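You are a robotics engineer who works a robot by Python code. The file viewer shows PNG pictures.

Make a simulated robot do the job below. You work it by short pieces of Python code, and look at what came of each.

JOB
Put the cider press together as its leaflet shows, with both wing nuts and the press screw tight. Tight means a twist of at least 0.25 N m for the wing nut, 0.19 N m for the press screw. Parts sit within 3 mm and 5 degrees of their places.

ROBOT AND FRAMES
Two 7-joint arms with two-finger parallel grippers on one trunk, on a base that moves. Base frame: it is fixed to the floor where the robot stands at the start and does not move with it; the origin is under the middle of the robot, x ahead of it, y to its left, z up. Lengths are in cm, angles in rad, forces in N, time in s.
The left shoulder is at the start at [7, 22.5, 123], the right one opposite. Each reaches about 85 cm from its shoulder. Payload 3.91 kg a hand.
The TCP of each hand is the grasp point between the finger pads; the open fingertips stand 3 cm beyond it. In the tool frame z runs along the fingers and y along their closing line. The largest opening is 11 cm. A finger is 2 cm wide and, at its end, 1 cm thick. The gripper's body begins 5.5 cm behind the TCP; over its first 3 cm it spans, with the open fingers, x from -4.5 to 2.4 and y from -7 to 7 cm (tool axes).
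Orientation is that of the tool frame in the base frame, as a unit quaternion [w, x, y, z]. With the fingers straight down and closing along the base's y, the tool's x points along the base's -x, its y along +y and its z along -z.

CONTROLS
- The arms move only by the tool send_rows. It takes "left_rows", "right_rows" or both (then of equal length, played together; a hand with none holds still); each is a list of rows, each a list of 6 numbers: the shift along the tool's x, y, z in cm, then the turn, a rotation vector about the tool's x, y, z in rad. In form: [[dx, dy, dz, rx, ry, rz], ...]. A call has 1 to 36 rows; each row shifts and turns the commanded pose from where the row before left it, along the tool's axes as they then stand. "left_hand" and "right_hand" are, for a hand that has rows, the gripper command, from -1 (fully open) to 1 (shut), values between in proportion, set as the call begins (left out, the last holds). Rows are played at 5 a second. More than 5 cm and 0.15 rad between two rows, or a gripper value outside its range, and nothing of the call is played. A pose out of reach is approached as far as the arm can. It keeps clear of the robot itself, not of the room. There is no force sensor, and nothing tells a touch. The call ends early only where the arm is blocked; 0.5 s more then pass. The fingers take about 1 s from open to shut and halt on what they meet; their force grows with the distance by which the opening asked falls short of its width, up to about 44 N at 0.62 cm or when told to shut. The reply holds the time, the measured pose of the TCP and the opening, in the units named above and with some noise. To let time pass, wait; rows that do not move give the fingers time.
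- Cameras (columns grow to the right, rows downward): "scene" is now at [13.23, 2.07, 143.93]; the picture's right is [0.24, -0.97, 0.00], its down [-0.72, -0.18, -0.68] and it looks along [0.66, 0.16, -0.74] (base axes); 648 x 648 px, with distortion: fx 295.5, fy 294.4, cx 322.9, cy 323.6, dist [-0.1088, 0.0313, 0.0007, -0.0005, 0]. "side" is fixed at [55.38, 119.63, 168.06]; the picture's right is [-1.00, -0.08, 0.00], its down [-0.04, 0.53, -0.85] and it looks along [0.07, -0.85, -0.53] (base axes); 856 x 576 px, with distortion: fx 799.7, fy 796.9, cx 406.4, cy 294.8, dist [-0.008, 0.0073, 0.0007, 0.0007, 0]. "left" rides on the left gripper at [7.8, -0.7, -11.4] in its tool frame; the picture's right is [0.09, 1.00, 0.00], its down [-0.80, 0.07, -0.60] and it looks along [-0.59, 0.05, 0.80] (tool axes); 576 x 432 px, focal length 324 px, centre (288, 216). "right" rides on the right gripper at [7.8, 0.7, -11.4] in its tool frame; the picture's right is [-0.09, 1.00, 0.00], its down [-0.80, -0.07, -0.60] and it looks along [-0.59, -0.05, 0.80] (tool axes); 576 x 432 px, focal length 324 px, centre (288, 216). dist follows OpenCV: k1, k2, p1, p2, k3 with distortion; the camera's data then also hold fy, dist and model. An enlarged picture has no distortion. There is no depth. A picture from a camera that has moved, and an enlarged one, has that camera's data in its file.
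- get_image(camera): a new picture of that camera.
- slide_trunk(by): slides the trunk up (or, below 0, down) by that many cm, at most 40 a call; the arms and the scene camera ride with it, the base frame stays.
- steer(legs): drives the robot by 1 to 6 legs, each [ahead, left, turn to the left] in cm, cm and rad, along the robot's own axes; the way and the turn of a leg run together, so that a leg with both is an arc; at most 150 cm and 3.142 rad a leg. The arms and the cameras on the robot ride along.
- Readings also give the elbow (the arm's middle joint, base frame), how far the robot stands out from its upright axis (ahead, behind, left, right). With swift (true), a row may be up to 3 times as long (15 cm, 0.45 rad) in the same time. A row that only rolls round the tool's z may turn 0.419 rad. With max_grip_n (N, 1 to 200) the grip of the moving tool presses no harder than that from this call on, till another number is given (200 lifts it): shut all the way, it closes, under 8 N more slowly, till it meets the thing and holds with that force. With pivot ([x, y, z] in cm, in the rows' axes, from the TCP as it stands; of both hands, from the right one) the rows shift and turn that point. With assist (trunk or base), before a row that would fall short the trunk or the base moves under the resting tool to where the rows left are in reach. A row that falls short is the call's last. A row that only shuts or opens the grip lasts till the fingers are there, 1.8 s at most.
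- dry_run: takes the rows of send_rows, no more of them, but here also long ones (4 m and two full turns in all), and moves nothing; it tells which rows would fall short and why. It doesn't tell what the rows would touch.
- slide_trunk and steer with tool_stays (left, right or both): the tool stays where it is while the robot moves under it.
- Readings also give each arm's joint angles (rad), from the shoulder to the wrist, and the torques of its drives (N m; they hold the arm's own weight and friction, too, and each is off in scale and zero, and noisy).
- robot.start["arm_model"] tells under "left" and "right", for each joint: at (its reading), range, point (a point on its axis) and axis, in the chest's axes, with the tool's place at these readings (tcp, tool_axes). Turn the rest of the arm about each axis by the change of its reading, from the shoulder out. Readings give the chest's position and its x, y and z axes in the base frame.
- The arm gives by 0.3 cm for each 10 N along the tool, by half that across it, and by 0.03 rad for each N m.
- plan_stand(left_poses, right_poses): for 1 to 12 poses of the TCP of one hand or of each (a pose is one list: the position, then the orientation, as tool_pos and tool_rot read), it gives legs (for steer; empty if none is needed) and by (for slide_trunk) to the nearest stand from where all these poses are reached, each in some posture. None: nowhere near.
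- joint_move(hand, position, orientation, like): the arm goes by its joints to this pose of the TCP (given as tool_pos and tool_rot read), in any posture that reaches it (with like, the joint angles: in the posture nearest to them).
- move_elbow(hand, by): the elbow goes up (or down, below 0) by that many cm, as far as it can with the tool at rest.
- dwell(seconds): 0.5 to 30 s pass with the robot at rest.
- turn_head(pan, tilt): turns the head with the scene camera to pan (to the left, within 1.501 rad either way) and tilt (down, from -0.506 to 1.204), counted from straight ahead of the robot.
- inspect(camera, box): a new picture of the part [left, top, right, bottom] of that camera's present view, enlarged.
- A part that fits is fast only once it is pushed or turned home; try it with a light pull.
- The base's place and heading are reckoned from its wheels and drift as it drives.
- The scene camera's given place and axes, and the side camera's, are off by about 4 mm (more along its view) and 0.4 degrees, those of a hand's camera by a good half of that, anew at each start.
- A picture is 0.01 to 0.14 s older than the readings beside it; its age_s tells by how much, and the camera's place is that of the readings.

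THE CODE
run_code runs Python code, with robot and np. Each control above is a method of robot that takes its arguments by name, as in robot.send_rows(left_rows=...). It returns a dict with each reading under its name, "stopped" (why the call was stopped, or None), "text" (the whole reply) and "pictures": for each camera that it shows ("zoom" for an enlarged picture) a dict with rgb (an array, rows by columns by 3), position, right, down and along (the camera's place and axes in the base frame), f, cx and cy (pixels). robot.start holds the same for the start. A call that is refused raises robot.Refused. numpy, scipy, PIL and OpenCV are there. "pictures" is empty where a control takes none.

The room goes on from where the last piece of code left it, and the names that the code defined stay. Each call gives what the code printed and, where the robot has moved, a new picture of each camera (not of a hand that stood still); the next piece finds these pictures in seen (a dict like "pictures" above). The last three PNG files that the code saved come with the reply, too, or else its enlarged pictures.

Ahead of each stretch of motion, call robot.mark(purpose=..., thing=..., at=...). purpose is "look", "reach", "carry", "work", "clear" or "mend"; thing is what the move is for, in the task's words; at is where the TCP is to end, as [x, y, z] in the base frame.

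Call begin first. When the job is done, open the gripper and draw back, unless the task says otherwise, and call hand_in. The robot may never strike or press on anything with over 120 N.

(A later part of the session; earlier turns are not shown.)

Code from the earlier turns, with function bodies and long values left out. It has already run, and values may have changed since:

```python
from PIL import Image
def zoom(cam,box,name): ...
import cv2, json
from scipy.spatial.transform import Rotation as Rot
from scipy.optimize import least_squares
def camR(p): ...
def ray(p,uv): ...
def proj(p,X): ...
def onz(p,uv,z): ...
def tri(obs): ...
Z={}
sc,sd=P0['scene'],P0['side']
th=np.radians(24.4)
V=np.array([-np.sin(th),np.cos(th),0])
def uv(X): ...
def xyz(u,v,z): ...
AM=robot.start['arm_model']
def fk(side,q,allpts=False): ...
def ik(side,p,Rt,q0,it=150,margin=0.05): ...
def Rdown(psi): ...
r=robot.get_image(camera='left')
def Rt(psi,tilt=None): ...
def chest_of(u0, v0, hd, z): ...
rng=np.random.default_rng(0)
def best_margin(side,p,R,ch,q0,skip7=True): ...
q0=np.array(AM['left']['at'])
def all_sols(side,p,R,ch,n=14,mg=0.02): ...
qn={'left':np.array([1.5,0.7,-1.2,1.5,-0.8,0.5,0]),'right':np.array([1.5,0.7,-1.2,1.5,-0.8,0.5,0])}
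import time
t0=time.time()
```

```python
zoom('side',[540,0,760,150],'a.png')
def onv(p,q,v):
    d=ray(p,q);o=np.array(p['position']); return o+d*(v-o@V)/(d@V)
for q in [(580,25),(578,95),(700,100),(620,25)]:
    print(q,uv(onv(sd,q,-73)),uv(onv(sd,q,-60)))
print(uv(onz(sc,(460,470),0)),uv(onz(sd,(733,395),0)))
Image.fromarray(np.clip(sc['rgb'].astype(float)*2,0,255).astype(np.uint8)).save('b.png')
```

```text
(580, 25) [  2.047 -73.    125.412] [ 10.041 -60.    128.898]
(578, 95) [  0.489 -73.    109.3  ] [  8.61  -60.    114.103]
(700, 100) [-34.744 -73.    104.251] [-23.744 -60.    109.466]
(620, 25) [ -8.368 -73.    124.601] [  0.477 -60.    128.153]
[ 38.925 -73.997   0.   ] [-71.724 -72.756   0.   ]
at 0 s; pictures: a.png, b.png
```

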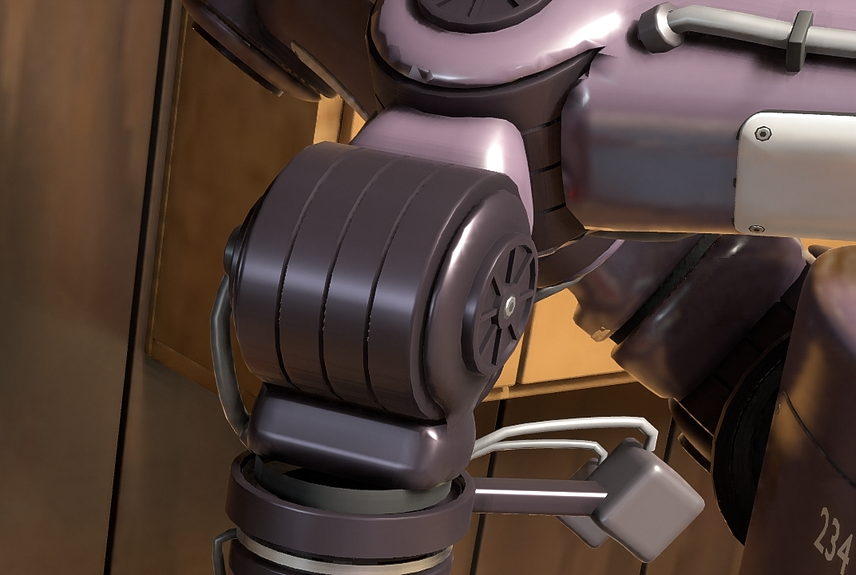

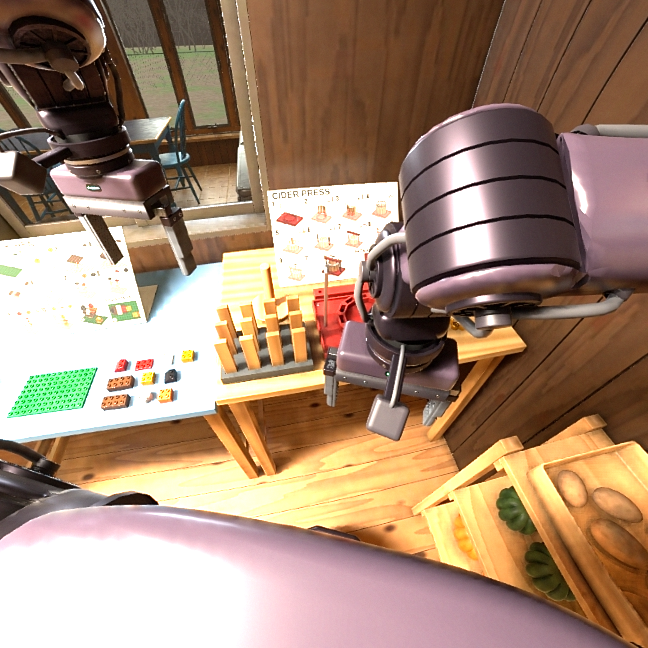

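```python
robot.mark(purpose='reach',thing='staves in the rack',at=[58,24.5,139])
r=robot.slide_trunk(by=15); print(r['text'])
r=robot.steer(legs=[[19.8,-7.3,0]]); print(r['text'])
ST=r
```

```text
t: 2.4
left_tool_pos: [38.41, 32.19, 138.7]
left_tool_rot: [-0.002, 0.0, 1.0, -0.001]
left_finger_gap: 10.99
left_joint angles: [0.024, 2.536, 0.335, 1.936, -1.388, 1.004, 2.201]
left_joint torques: [10.52, 4.92, 3.39, -7.67, -0.15, 0.09, -0.02]
left_elbow: [8.18, 38.83, 162.97]
right_tool_pos: [30.74, -0.91, 127.4]
right_tool_rot: [-0.002, -0.001, 1.0, -0.001]
right_finger_gap: 11.0
right_joint angles: [2.161, 0.332, -1.517, 2.14, -1.457, 0.6, -2.855]
right_joint torques: [11.43, 2.64, 6.18, -3.46, -0.12, 0.18, -0.06]
right_elbow: [30.97, -30.15, 153.79]
trunk travel left (down, up): [-87.5, 6.5]
robot x, y, heading: [-0.12, -0.23, 0.005]
stands out: [43.6, 26.5, 47.0, 36.2]
chest position: [0.48, 0.06, 138.02]
chest axes: [[1.0, 0.0, -0.0033], [0.0, 1.0, -0.0013], [0.0033, 0.0013, 1.0]]
head pan, tilt: [0.241, 0.826]
t: 4.9
left_tool_pos: [58.16, 24.85, 138.8]
left_tool_rot: [-0.002, 0.001, 1.0, -0.001]
left_finger_gap: 10.99
left_joint angles: [0.026, 2.538, 0.335, 1.936, -1.389, 1.005, 2.199]
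left_joint torques: [10.18, 3.95, 3.09, -7.04, -0.12, 0.06, -0.04]
left_elbow: [28.02, 31.49, 162.95]
right_tool_pos: [50.63, -8.22, 127.46]
right_tool_rot: [-0.002, 0.0, 1.0, -0.001]
right_finger_gap: 11.0
right_joint angles: [2.162, 0.333, -1.515, 2.142, -1.459, 0.602, -2.852]
right_joint torques: [11.47, 1.54, 6.17, -3.31, 0.02, 0.2, -0.03]
right_elbow: [50.68, -37.37, 154.47]
trunk travel left (down, up): [-87.5, 6.5]
robot x, y, heading: [19.93, -7.23, -0.003]
stands out: [43.6, 26.5, 46.8, 36.4]
chest position: [20.13, -7.1, 137.96]
chest axes: [[1.0, -0.0009, -0.0042], [0.0009, 1.0, -0.0005], [0.0042, 0.0004, 1.0]]
head pan, tilt: [0.241, 0.826]
at 5 s; pictures: scene, right, left, side
```

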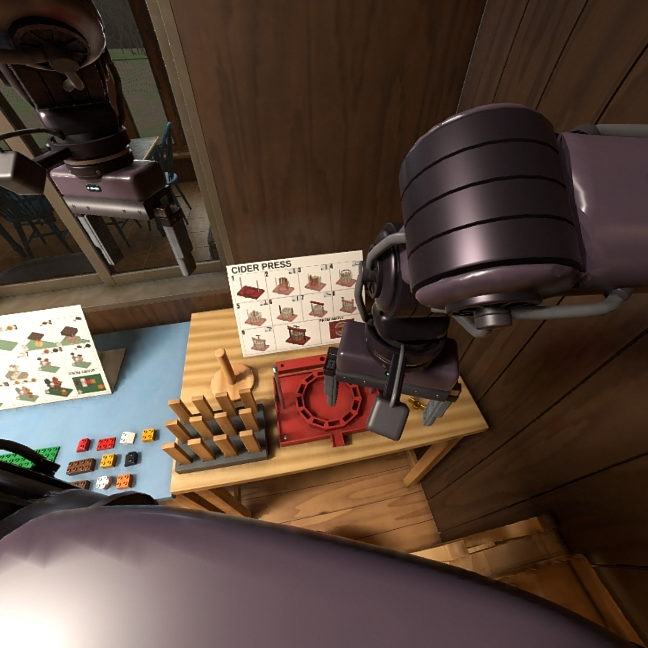

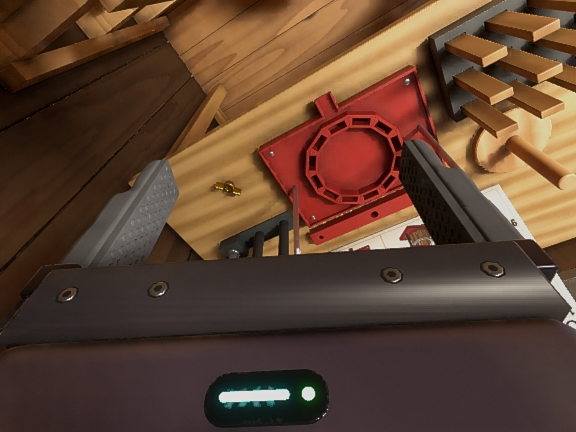

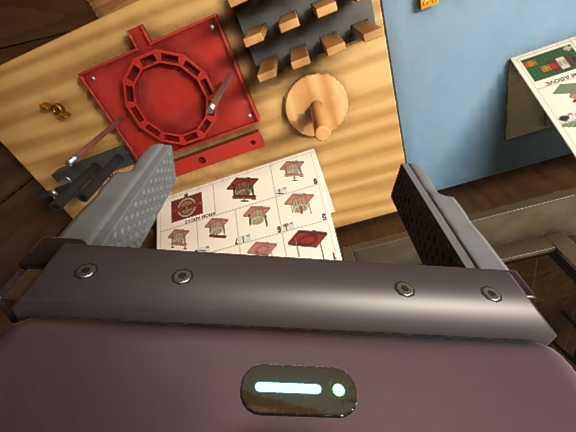

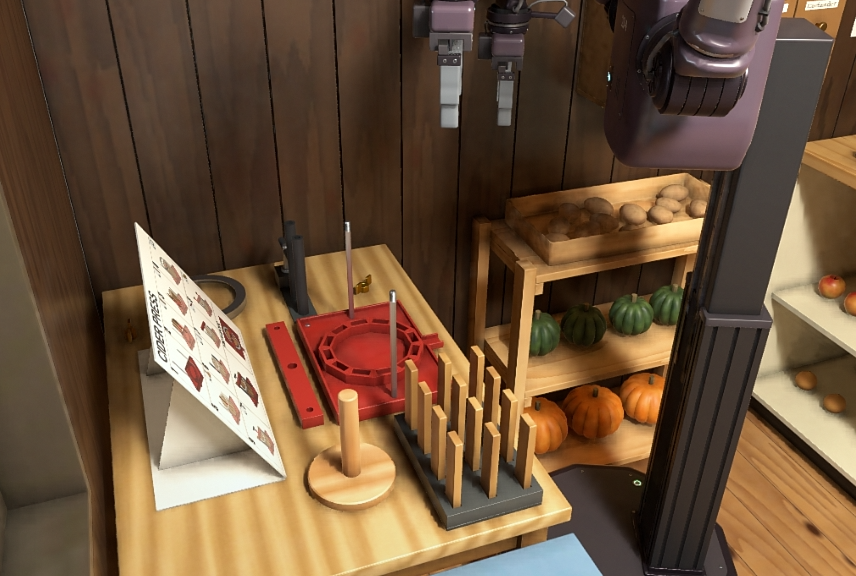

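```python
for i in range(5):
    p=robot.get_image(camera='left')['pictures']['left']; print(p['position'],p['right'],p['along'])
Z['l1']=zoom('left',[70,5,280,175],'a.png')
Z['r1']=zoom('right',[250,60,450,250],'b.png')
Z['s1']=zoom('scene',[262,345,372,455],'c.png')
for k in ['l1','r1','s1']: print({a:b for a,b in Z[k].items() if a!='rgb'})
```

```text
[ 50.44  24.27 150.3 ] [-0.088  0.996 -0.002] [ 0.591  0.05  -0.805]
[ 50.44  24.27 150.3 ] [-0.088  0.996 -0.002] [ 0.591  0.05  -0.805]
[ 50.44  24.27 150.3 ] [-0.088  0.996 -0.002] [ 0.591  0.05  -0.805]
[ 50.44  24.27 150.3 ] [-0.088  0.996 -0.002] [ 0.591  0.05  -0.805]
[ 50.44  24.27 150.3 ] [-0.088  0.996 -0.002] [ 0.591  0.05  -0.805]
{'position': array([ 50.44,  24.27, 150.3 ]), 'right': array([-0.088,  0.996, -0.002]), 'down': array([0.802, 0.072, 0.593]), 'along': array([ 0.591,  0.05 , -0.805]), 'f': 823.1, 'cx': 575.2, 'cy': 536.2, 'age_s': 0.042}
{'position': array([ 42.87,  -7.54, 138.74]), 'right': array([ 0.089,  0.996, -0.001]), 'down': array([ 0.803, -0.071,  0.592]), 'along': array([ 0.589, -0.054, -0.806]), 'f': 736.4, 'cx': 147.0, 'cy': 354.7, 'age_s': 0.024}
{'position': array([ 33.11,  -5.18, 158.9 ]), 'right': array([ 0.237, -0.971, -0.001]), 'down': array([-0.717, -0.175, -0.675]), 'along': array([ 0.656,  0.161, -0.738]), 'f': 1684.1, 'cx': 358.4, 'cy': -122.6, 'age_s': 0.031}
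at 5 s; pictures: a.png, b.png, c.png
```

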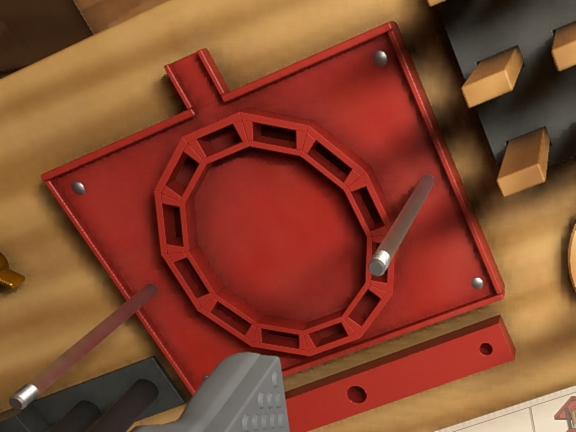

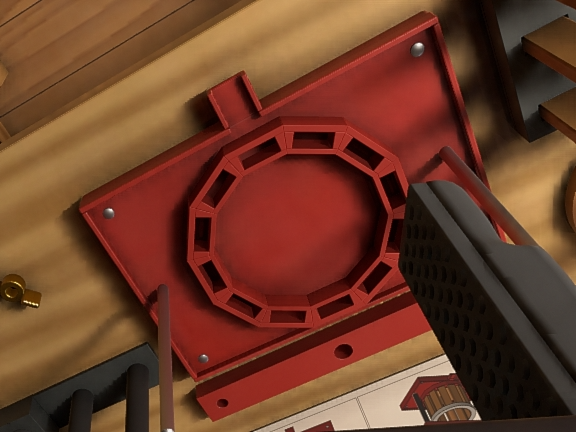

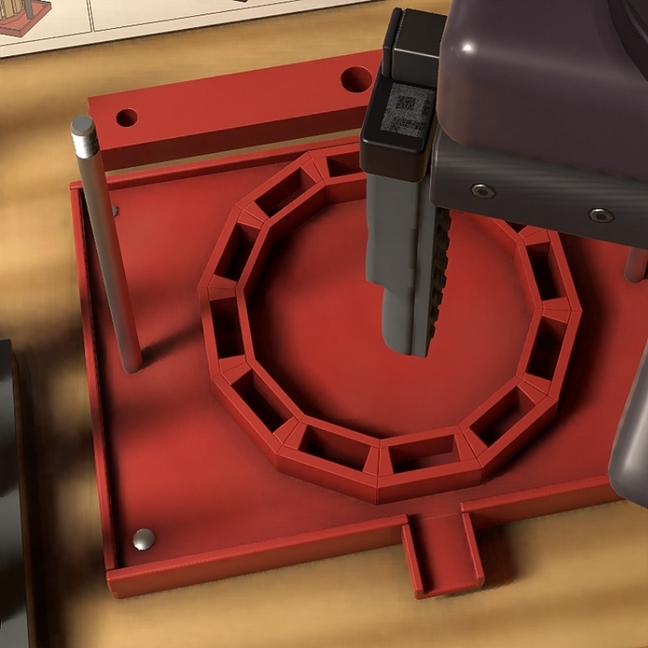

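```python
SZ={'scene':(648,648),'side':(856,576),'left':(576,432),'right':(576,432)}
def hires(cam,box,s=5):
    Wd,Hd=SZ[cam]; tw,thh=Wd/s,Hd/s
    x0,y0,x1,y1=box
    x0=max(0,x0);y0=max(0,y0);x1=min(Wd,x1);y1=min(Hd,y1)
    nx=max(1,int(np.ceil((x1-x0-tw)/(tw*0.85)))+1); ny=max(1,int(np.ceil((y1-y0-thh)/(thh*0.85)))+1)
    xs=np.linspace(x0,x1-tw,nx) if nx>1 else [np.clip((x0+x1-tw)/2,0,Wd-tw)]
    ys=np.linspace(y0,y1-thh,ny) if ny>1 else [np.clip((y0+y1-thh)/2,0,Hd-thh)]
    T=[robot.inspect(camera=cam,box=[int(x),int(y),int(x+tw),int(y+thh)])['pictures']['zoom'] for y in ys for x in xs]
    if len(T)==1: T[0]['cam']=cam; return T[0]
    f=float(np.mean([t['f'] for t in T]))
    lo=np.min([[-t['cx']/t['f'],-t['cy']/t['f']] for t in T],0); hi=np.max([[(Wd-t['cx'])/t['f'],(Hd-t['cy'])/t['f']] for t in T],0)
    cx,cy=-lo*f; w,h=((hi-lo)*f).astype(int)
    acc=np.zeros((h,w,3),np.float32); ws=np.zeros((h,w),np.float32)
    yy,xx=np.mgrid[:Hd,:Wd]; wt=(np.minimum(np.minimum(xx,Wd-1-xx),np.minimum(yy,Hd-1-yy))).astype(np.float32)+0.01
    for t in T:
        k=f/t['f']; M=np.array([[k,0,cx-k*t['cx']],[0,k,cy-k*t['cy']]])
        a=cv2.warpAffine(wt,M,(w,h)); acc+=cv2.warpAffine(t['rgb'].astype(np.float32),M,(w,h),flags=cv2.INTER_CUBIC,borderMode=cv2.BORDER_REPLICATE)*a[...,None]; ws+=a
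    p={k:T[0][k] for k in ['position','right','down','along']}
    p.update(rgb=np.clip(acc/np.maximum(ws,1e-6)[...,None],0,255).astype(np.uint8),f=f,cx=cx,cy=cy,cam=cam)
    return p
def show(p,name,box=None,k=1,segs=None,pts=None,gamma=1.0,col=(0,255,0)):
    im=p['rgb']
    if gamma!=1: im=(255*(im/255.)**gamma).astype(np.uint8)
    if box is None: box=[0,0,im.shape[1],im.shape[0]]
    x0,y0,x1,y1=[int(b) for b in box]
    M=np.array([[k,0,-k*x0],[0,k,-k*y0]],float)
    im=cv2.warpAffine(im,M,(int((x1-x0)*k),int((y1-y0)*k)),flags=cv2.INTER_CUBIC)
    f=lambda q:tuple(np.round((np.array(q)-[x0,y0])*k*16).astype(int).tolist())
    if segs is not None:
        for s in segs:
            a,b=proj(p,np.array(s[:2])); cv2.line(im,f(a),f(b),col,1,cv2.LINE_AA,4)
    if pts is not None:
        for q in proj(p,np.array(pts).reshape(-1,3)): cv2.circle(im,f(q),3*16,(0,255,255),1,cv2.LINE_AA,4)
    if name: Image.fromarray(im).save(name)
    return im
t0=time.time()
H={}
H['l1']=hires('left',[65,0,400,175],5)
H['r1']=hires('right',[200,20,576,260],4)
H['s1']=hires('scene',[160,340,440,480],6)
H['d1']=hires('side',[260,210,550,535],6)
print(time.time()-t0,[H[k]['rgb'].shape for k in H])
show(H['l1'],'a.png',[0,0,1100,880]); show(H['d1'],'b.png',[150,400,1200,1350]); show(H['s1'],'c.png',[0,0,1400,1000],k=0.8)
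```

```text
69.19256806373596 [(872, 1673, 3), (960, 1503, 3), (851, 1676, 3), (1947, 1737, 3)]
at 5 s; pictures: a.png, b.png, c.png
```

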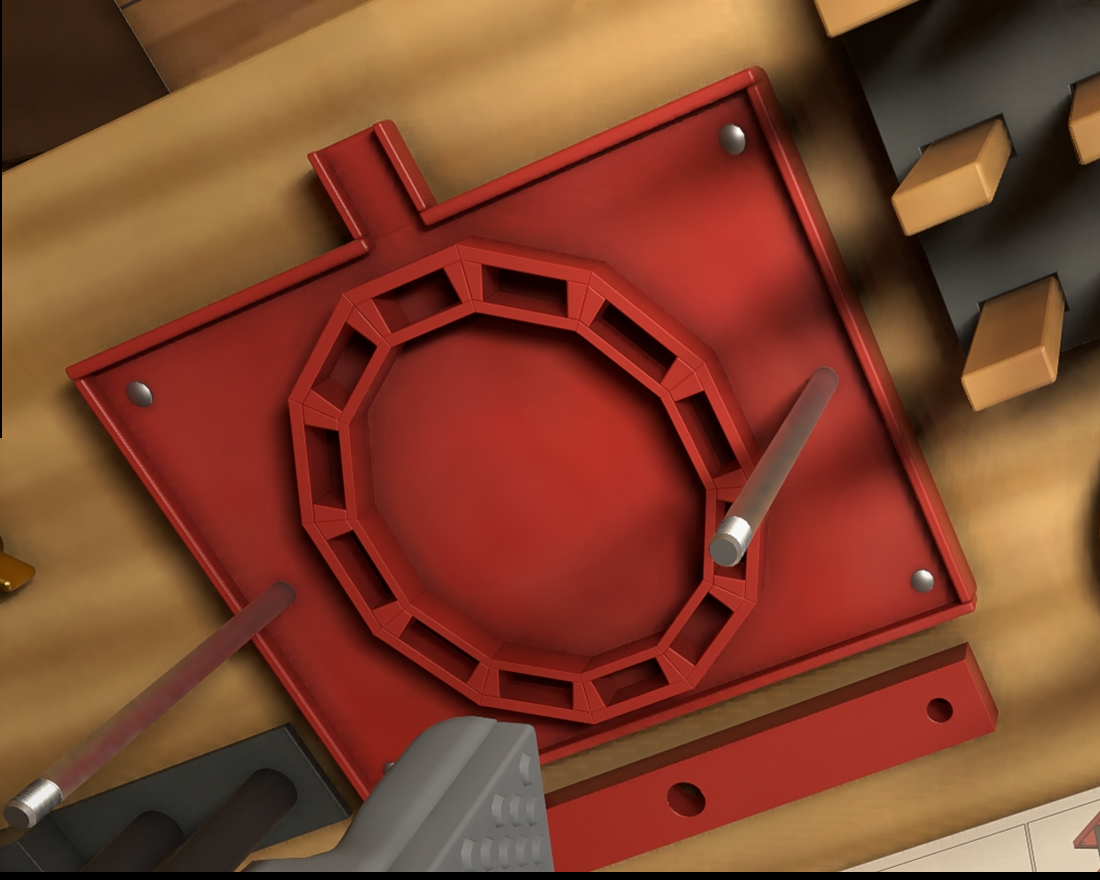

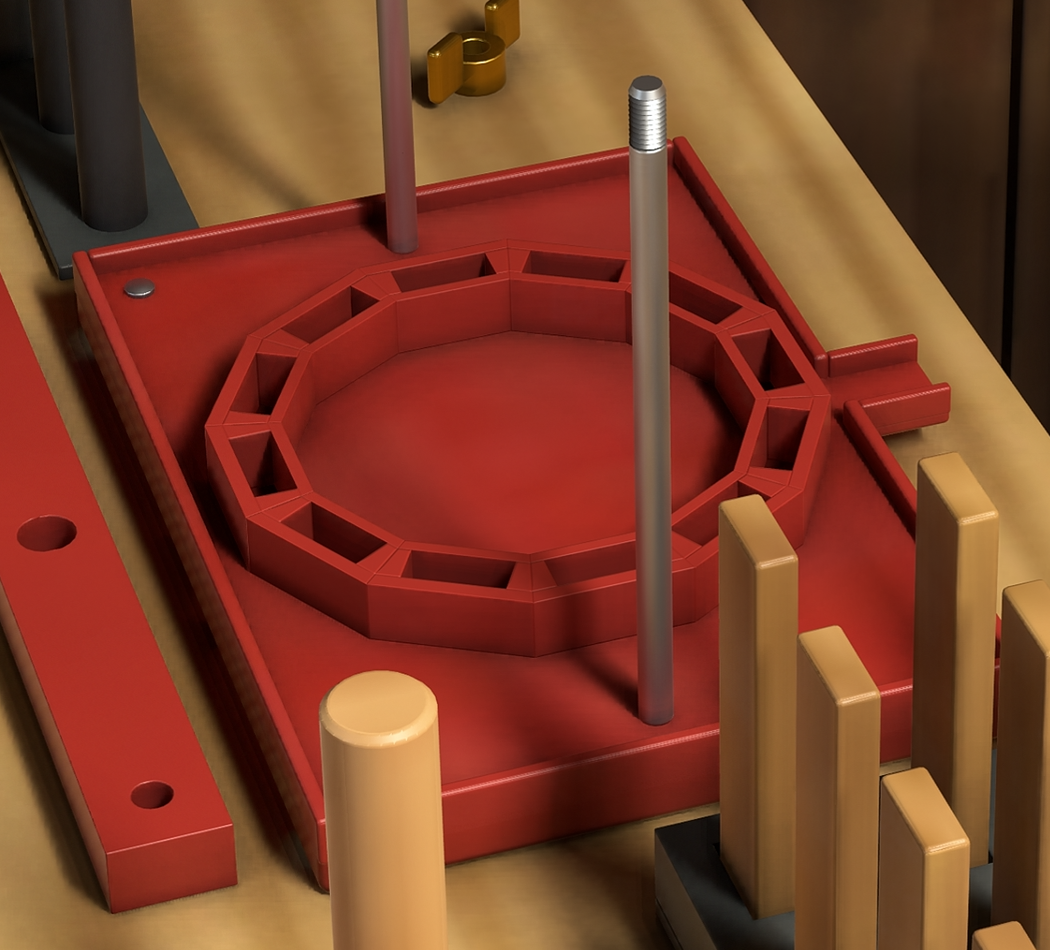

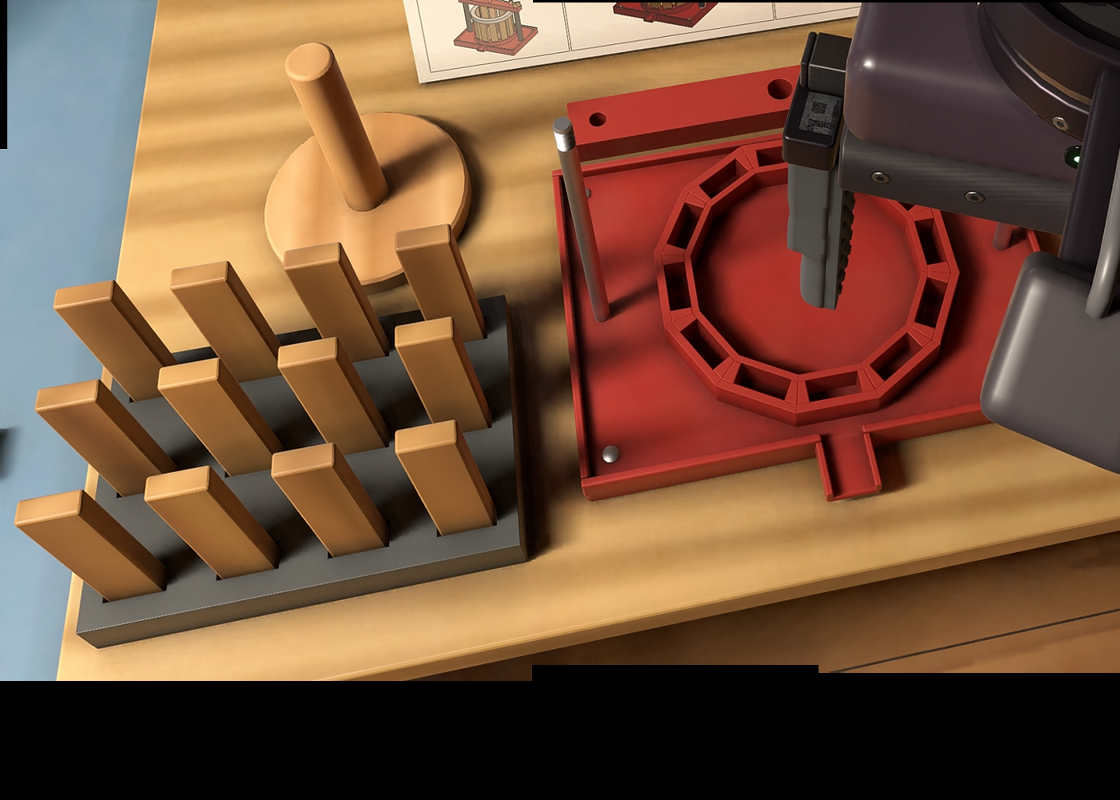

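```python
show(H['r1'],'a.png',[0,0,1503,960],k=0.8); show(H['l1'],'b.png',[700,0,1673,872]); show(H['d1'],'c.png',[700,750,1737,1947],k=0.9)
```

```text
at 5 s; pictures: a.png, b.png, c.png
```

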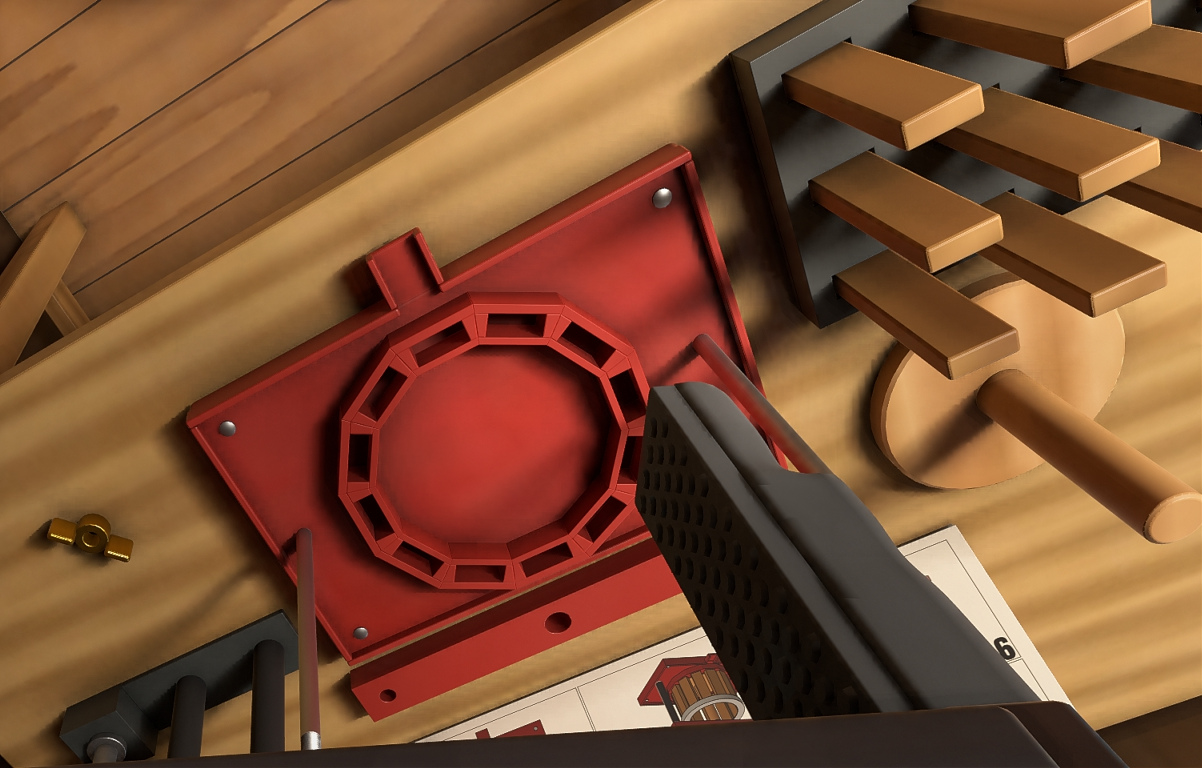

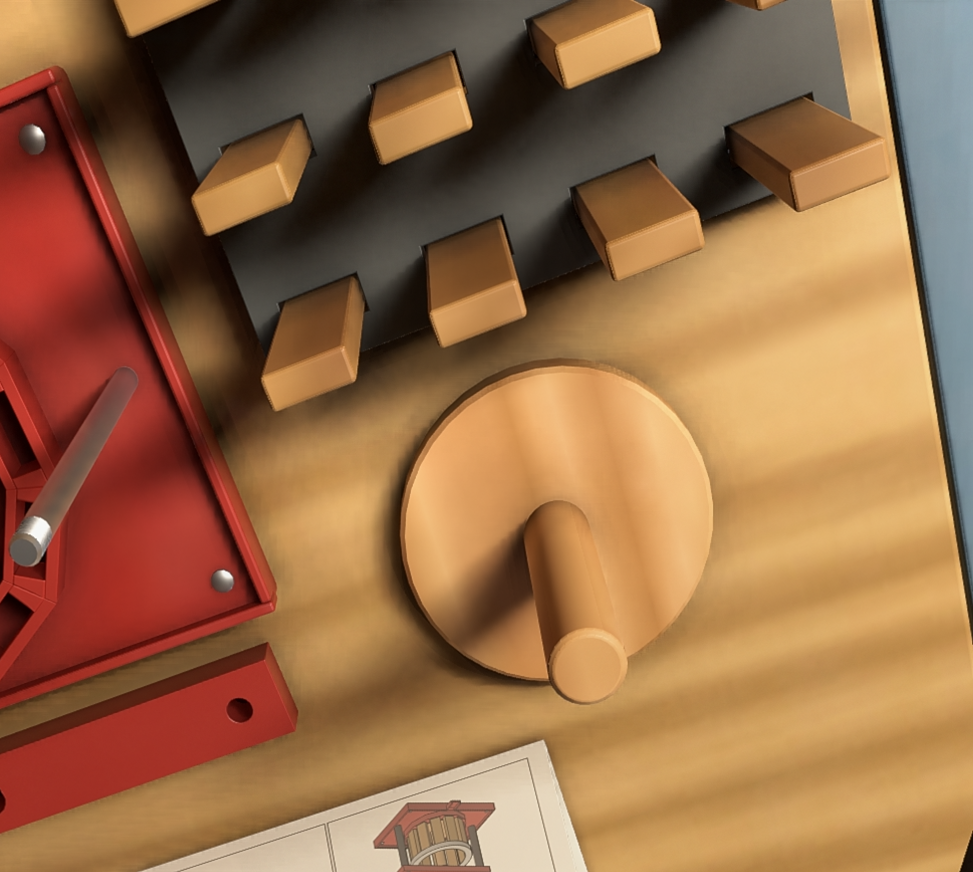

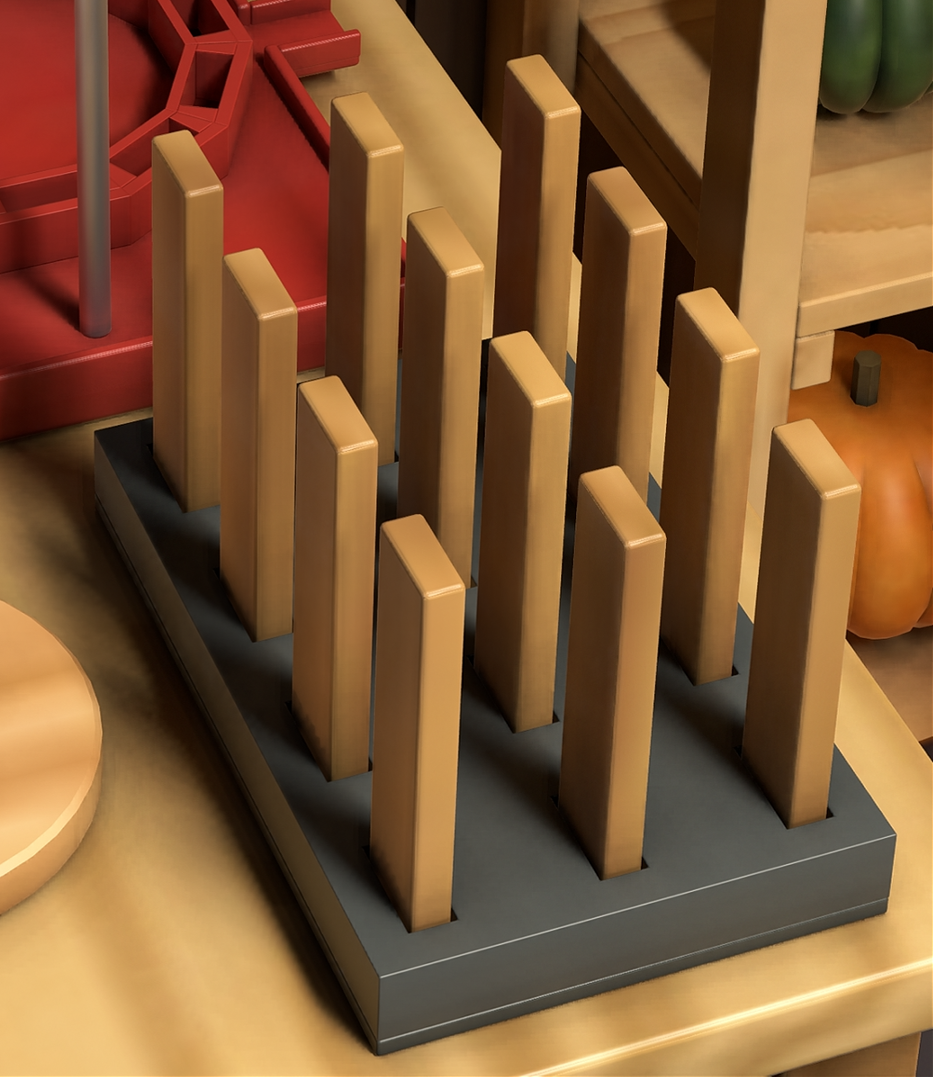

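```python
def adj(p,d):
    q=dict(p); R=camR(p)@Rot.from_rotvec(d[3:]).as_matrix().T
    q['position']=np.array(p['position'])+d[:3]; q['right'],q['down'],q['along']=R; return q
OB={k:{} for k in ['l1','r1','s1','d1']}
def add(v,dd,off=(0,0),k=1):
    for n,q in dd.items(): OB[v][n]=np.array(q)/k+off
add('l1',{'FL':(733,139),'FR':(139,393),'BL':(922,580),'rodL':(726,549),'rodR':(20,813),'bL':(939,710),'bM':(686,799),
 165:(459,246),135:(592,273),105:(700,368),45:(752,601),15:(695,685),-15:(595,723),-45:(478,704),-75:(374,633),-105:(303,524),-135:(289,402),-165:(342,294)})
add('l1',{'s13':(243,199),'s12':(422,128),'s11':(610,48),'s23':(311,379),'s22':(477,315),'s21':(655,245),'s20':(843,173),'stem':(588,665)},(700,0))
add('s1',{165:(800,405),195:(878,395),225:(938,342),255:(959,274),135:(721,382),105:(668,325),75:(655,256),45:(683,187),15:(745,142),'FL':(611,454),'rodL':(562,124),'bL':(597,119),'bM':(779,89),'stem':(309,61)},k=.8)
add('s1',{f's{i}{j}':q for i,row in enumerate([[(48,511),(178,483),(302,460),(426,438)],[(68,396),(189,373),(307,352),(424,331)],[(83,296),(199,275),(313,255),(423,237)]]) for j,q in enumerate(row)},k=.8)
add('d1',{75:(535,601),105:(695,567),45:(368,583),15:(246,518),-15:(205,428),-45:(250,337),-75:(361,268),-105:(509,240),195:(830,396),225:(772,308),'BR':(139,289),'rodL':(647,83),'bM':(46,533),'bL':(152,795),'stem':(379,704)},(150,400))
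add('d1',{f's{i}{j}':q for i,row in enumerate([[(816,458),(716,324),(626,200),(543,86)],[(621,506),(530,368),(445,241),(367,123)],[(421,555),(337,412),(260,283),(188,162)]]) for j,q in enumerate(row)},(700,750),.9)
OB['d1']['rodR']=proj(H['d1'],np.array(Z['d_far']['position'])+100*ray(Z['d_far'],(535,79)))
OB['d1']['bR']=proj(H['d1'],np.array(Z['d_base']['position'])+100*ray(Z['d_base'],(46,176)))
add('r1',{'FL':(662,198),'FR':(227,428),'BR':(361,633),'bM':(557,622),'bR':(388,695),165:(469,305),195:(390,349),135:(563,306),105:(634,357),225:(342,420),255:(339,497),285:(375,560),315:(442,588),345:(516,588),15:(586,556),'stem':(1175,517),
 's03':(943,116),'s02':(1108,33),'s13':(965,241),'s12':(1120,169),'s23':(983,353),'s22':(1130,288)},k=.8)
names=sorted({n for v in OB for n in OB[v] if isinstance(n,str) and sum(n in OB[w] for w in OB)>1})
X0={n:tri([(H[v],OB[v][n]) for v in OB if n in OB[v]])[0] for n in names}
vs=list(OB); sig={'l1':[.2]*3+[.004]*3,'r1':[.2]*3+[.004]*3,'s1':[.45]*3+[.007]*3,'d1':[.6]*3+[.007]*3}
def unpack(x):
    return {v:x[6*i:6*i+6] for i,v in enumerate(vs)},x[24:29],dict(zip(names,x[29:].reshape(-1,3)))
def res(x):
    D,g,X=unpack(x); o=[]
    for v in vs:
        p=adj(H[v],D[v])
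        pts=[X[n] if isinstance(n,str) else np.array([g[0]+g[4]*np.cos(g[3]+np.radians(n)),g[1]+g[4]*np.sin(g[3]+np.radians(n)),g[2]]) for n in OB[v] if n in X or not isinstance(n,str)]
        ob=[OB[v][n] for n in OB[v] if n in X or not isinstance(n,str)]
        o.append(((proj(p,pts)-ob)/1.0).ravel()); o.append(D[v]/sig[v])
    # verticality / level priors
    o.append([(X['rodL'][2]-X['rodR'][2])/.02,(X['FL'][2]-X['BR'][2])/.02,(X['FR'][2]-X['BR'][2])/.02]); o.append([(X[n][2]-X['s11'][2])/.03 for n in names if n[0]=='s' and n!='stem'])
    return np.concatenate(o)
x0=np.r_[np.zeros(24),71.4,2.9,84,th,8.8,np.array([X0[n] for n in names]).ravel()]
s=least_squares(res,x0,loss='soft_l1'); D,g,X=unpack(s.x)
print(np.sqrt(np.mean(s.fun**2)),np.abs(s.fun).max())
for v in vs: print(v,D[v][:3],np.degrees(D[v][3:]))
print(g,np.degrees(g[3]),uv(g[:3]))
for n in names: print(n,X[n],uv(X[n]))
HA={v:adj(H[v],D[v]) for v in vs}
```

```text
10.42088003128159 113.63043916496099
l1 [-0.03  -0.063  0.029] [ 0.213  0.233 -0.076]
r1 [ 0.215 -0.006 -0.055] [ 0.005 -0.045 -0.062]
s1 [-0.561  0.366  0.537] [-0.482  0.367 -0.547]
d1 [-0.598  0.091 -0.527] [-0.146 -0.361  0.427]
[72.28   2.42  83.639  0.428  9.471] 24.53802764273485 [ 66.824 -27.655  83.639]
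BR [85.801 -6.    81.73 ] [ 75.658 -40.909  81.73 ]
FL [58.792 10.928 81.732] [ 58.055 -14.336  81.732]
FR [ 69.775 -13.29   81.73 ] [ 58.052 -40.927  81.73 ]
bL [80.492 19.006 81.848] [ 81.154 -15.943  81.848]
bM [85.966  7.32  81.817] [ 81.312 -28.847  81.817]
bR [91.445 -4.346 81.868] [ 81.482 -41.734  81.868]
rodL [ 66.852  14.218 102.747] [ 66.754 -14.668 102.747]
rodR [ 77.552  -9.161 102.747] [ 66.841 -40.379 102.747]
s00 [46.02  33.321 94.246] [55.675 11.334 94.246]
s01 [48.505 28.03  94.246] [55.752  5.489 94.246]
s02 [50.901 22.752 94.258] [55.754 -0.307 94.258]
s03 [53.273 17.429 94.24 ] [55.715 -6.135 94.24 ]
s10 [51.067 35.571 94.232] [61.201 11.298 94.232]
s11 [53.472 30.309 94.251] [61.217  5.513 94.251]
s12 [55.912 25.029 94.262] [61.257 -0.304 94.262]
s13 [58.316 19.701 94.259] [61.246 -6.149 94.259]
s20 [56.052 37.887 94.253] [66.697 11.348 94.253]
s21 [58.486 32.541 94.26 ] [66.705  5.474 94.26 ]
s22 [60.914 27.268 94.254] [66.739 -0.331 94.254]
s23 [63.333 21.965 94.246] [66.75  -6.16  94.246]
stem [71.486 32.153 96.209] [78.384 -0.25  96.209]
at 5 s; pictures: none, as the robot has not moved
```

```python
for v in vs:
    p=HA[v]
    for n in OB[v]:
        if isinstance(n,str) and n not in X: continue
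        P=X[n] if isinstance(n,str) else np.array([g[0]+g[4]*np.cos(g[3]+np.radians(n)),g[1]+g[4]*np.sin(g[3]+np.radians(n)),g[2]])
        e=proj(p,P)-OB[v][n]
        if np.abs(e).max()>1.8: print(v,n,e)
```

```text
l1 rodR [-0.228  2.606]
l1 165 [-2.98   0.332]
l1 105 [ 2.868 -4.802]
l1 45 [2.562 1.866]
l1 15 [-2.346  2.171]
l1 -135 [ 0.513 -2.884]
l1 -165 [2.016 0.725]
r1 165 [3.391 0.362]
r1 105 [-1.611 -8.533]
r1 255 [-0.247 -2.212]
r1 285 [ 0.447 -6.144]
r1 315 [-3.321 -0.289]
r1 15 [3.563 0.049]
r1 s13 [-0.189  2.313]
s1 165 [-2.389  7.688]
s1 195 [ 3.461 -0.035]
s1 225 [2.159 0.14 ]
s1 255 [ 0.081 -3.759]
s1 135 [-3.505  3.114]
s1 105 [-2.185 -0.1  ]
s1 75 [ 0.298 -4.357]
s1 15 [-4.16   4.261]
s1 s00 [ 0.367 -2.723]
d1 75 [-2.242  0.814]
d1 195 [-54.099 -85.063]
d1 225 [-113.63   -52.718]
at 5 s; pictures: none, as the robot has not moved
```

```python
OB['d1'][165]=OB['d1'].pop(195); OB['d1'][195]=OB['d1'].pop(225)
s=least_squares(res,s.x,loss='soft_l1'); D,g,X=unpack(s.x); xBA=s.x
print(np.sqrt(np.mean(s.fun**2)),np.abs(s.fun).max())
for v in vs: print(v,D[v][:3],np.degrees(D[v][3:]))
print(g,np.degrees(g[3]),uv(g[:3]))
HA={v:adj(H[v],D[v]) for v in vs}
def ortho(p,c,z,size,k=50,ang=None):
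    # top view of plane z, centred c, axes: up=U, left=V
    a=th if ang is None else ang
    Uu=np.array([np.cos(a),np.sin(a),0]);Vv=np.array([-np.sin(a),np.cos(a),0])
    n=int(size*k); yy,xx=np.mgrid[:n,:n]
    P=np.array([c[0],c[1],z])+(-(yy-n/2)/k)[...,None]*Uu+(-(xx-n/2)/k)[...,None]*Vv
    q=proj(p,P.reshape(-1,3)).reshape(n,n,2).astype(np.float32)
    return cv2.remap(p['rgb'],q[...,0],q[...,1],cv2.INTER_CUBIC)
for v,nm in zip(['l1','d1','r1'],'abc'):
    Image.fromarray(ortho(HA[v],g,g[2],20,50,g[3])).save(nm+'.png')
```

```text
1.4855640440193822 8.551684030757656
l1 [-0.043 -0.066  0.016] [ 0.26   0.21  -0.081]
r1 [ 0.246 -0.005 -0.06 ] [ 0.047 -0.025 -0.036]
s1 [-0.593  0.407  0.501] [-0.466  0.333 -0.559]
d1 [-0.487  0.07  -0.241] [-0.02  -0.396  0.331]
[72.283  2.472 83.639  0.429  9.463] 24.588932039159435 [ 66.849 -27.609  83.639]
at 5 s; pictures: a.png, b.png, c.png
```

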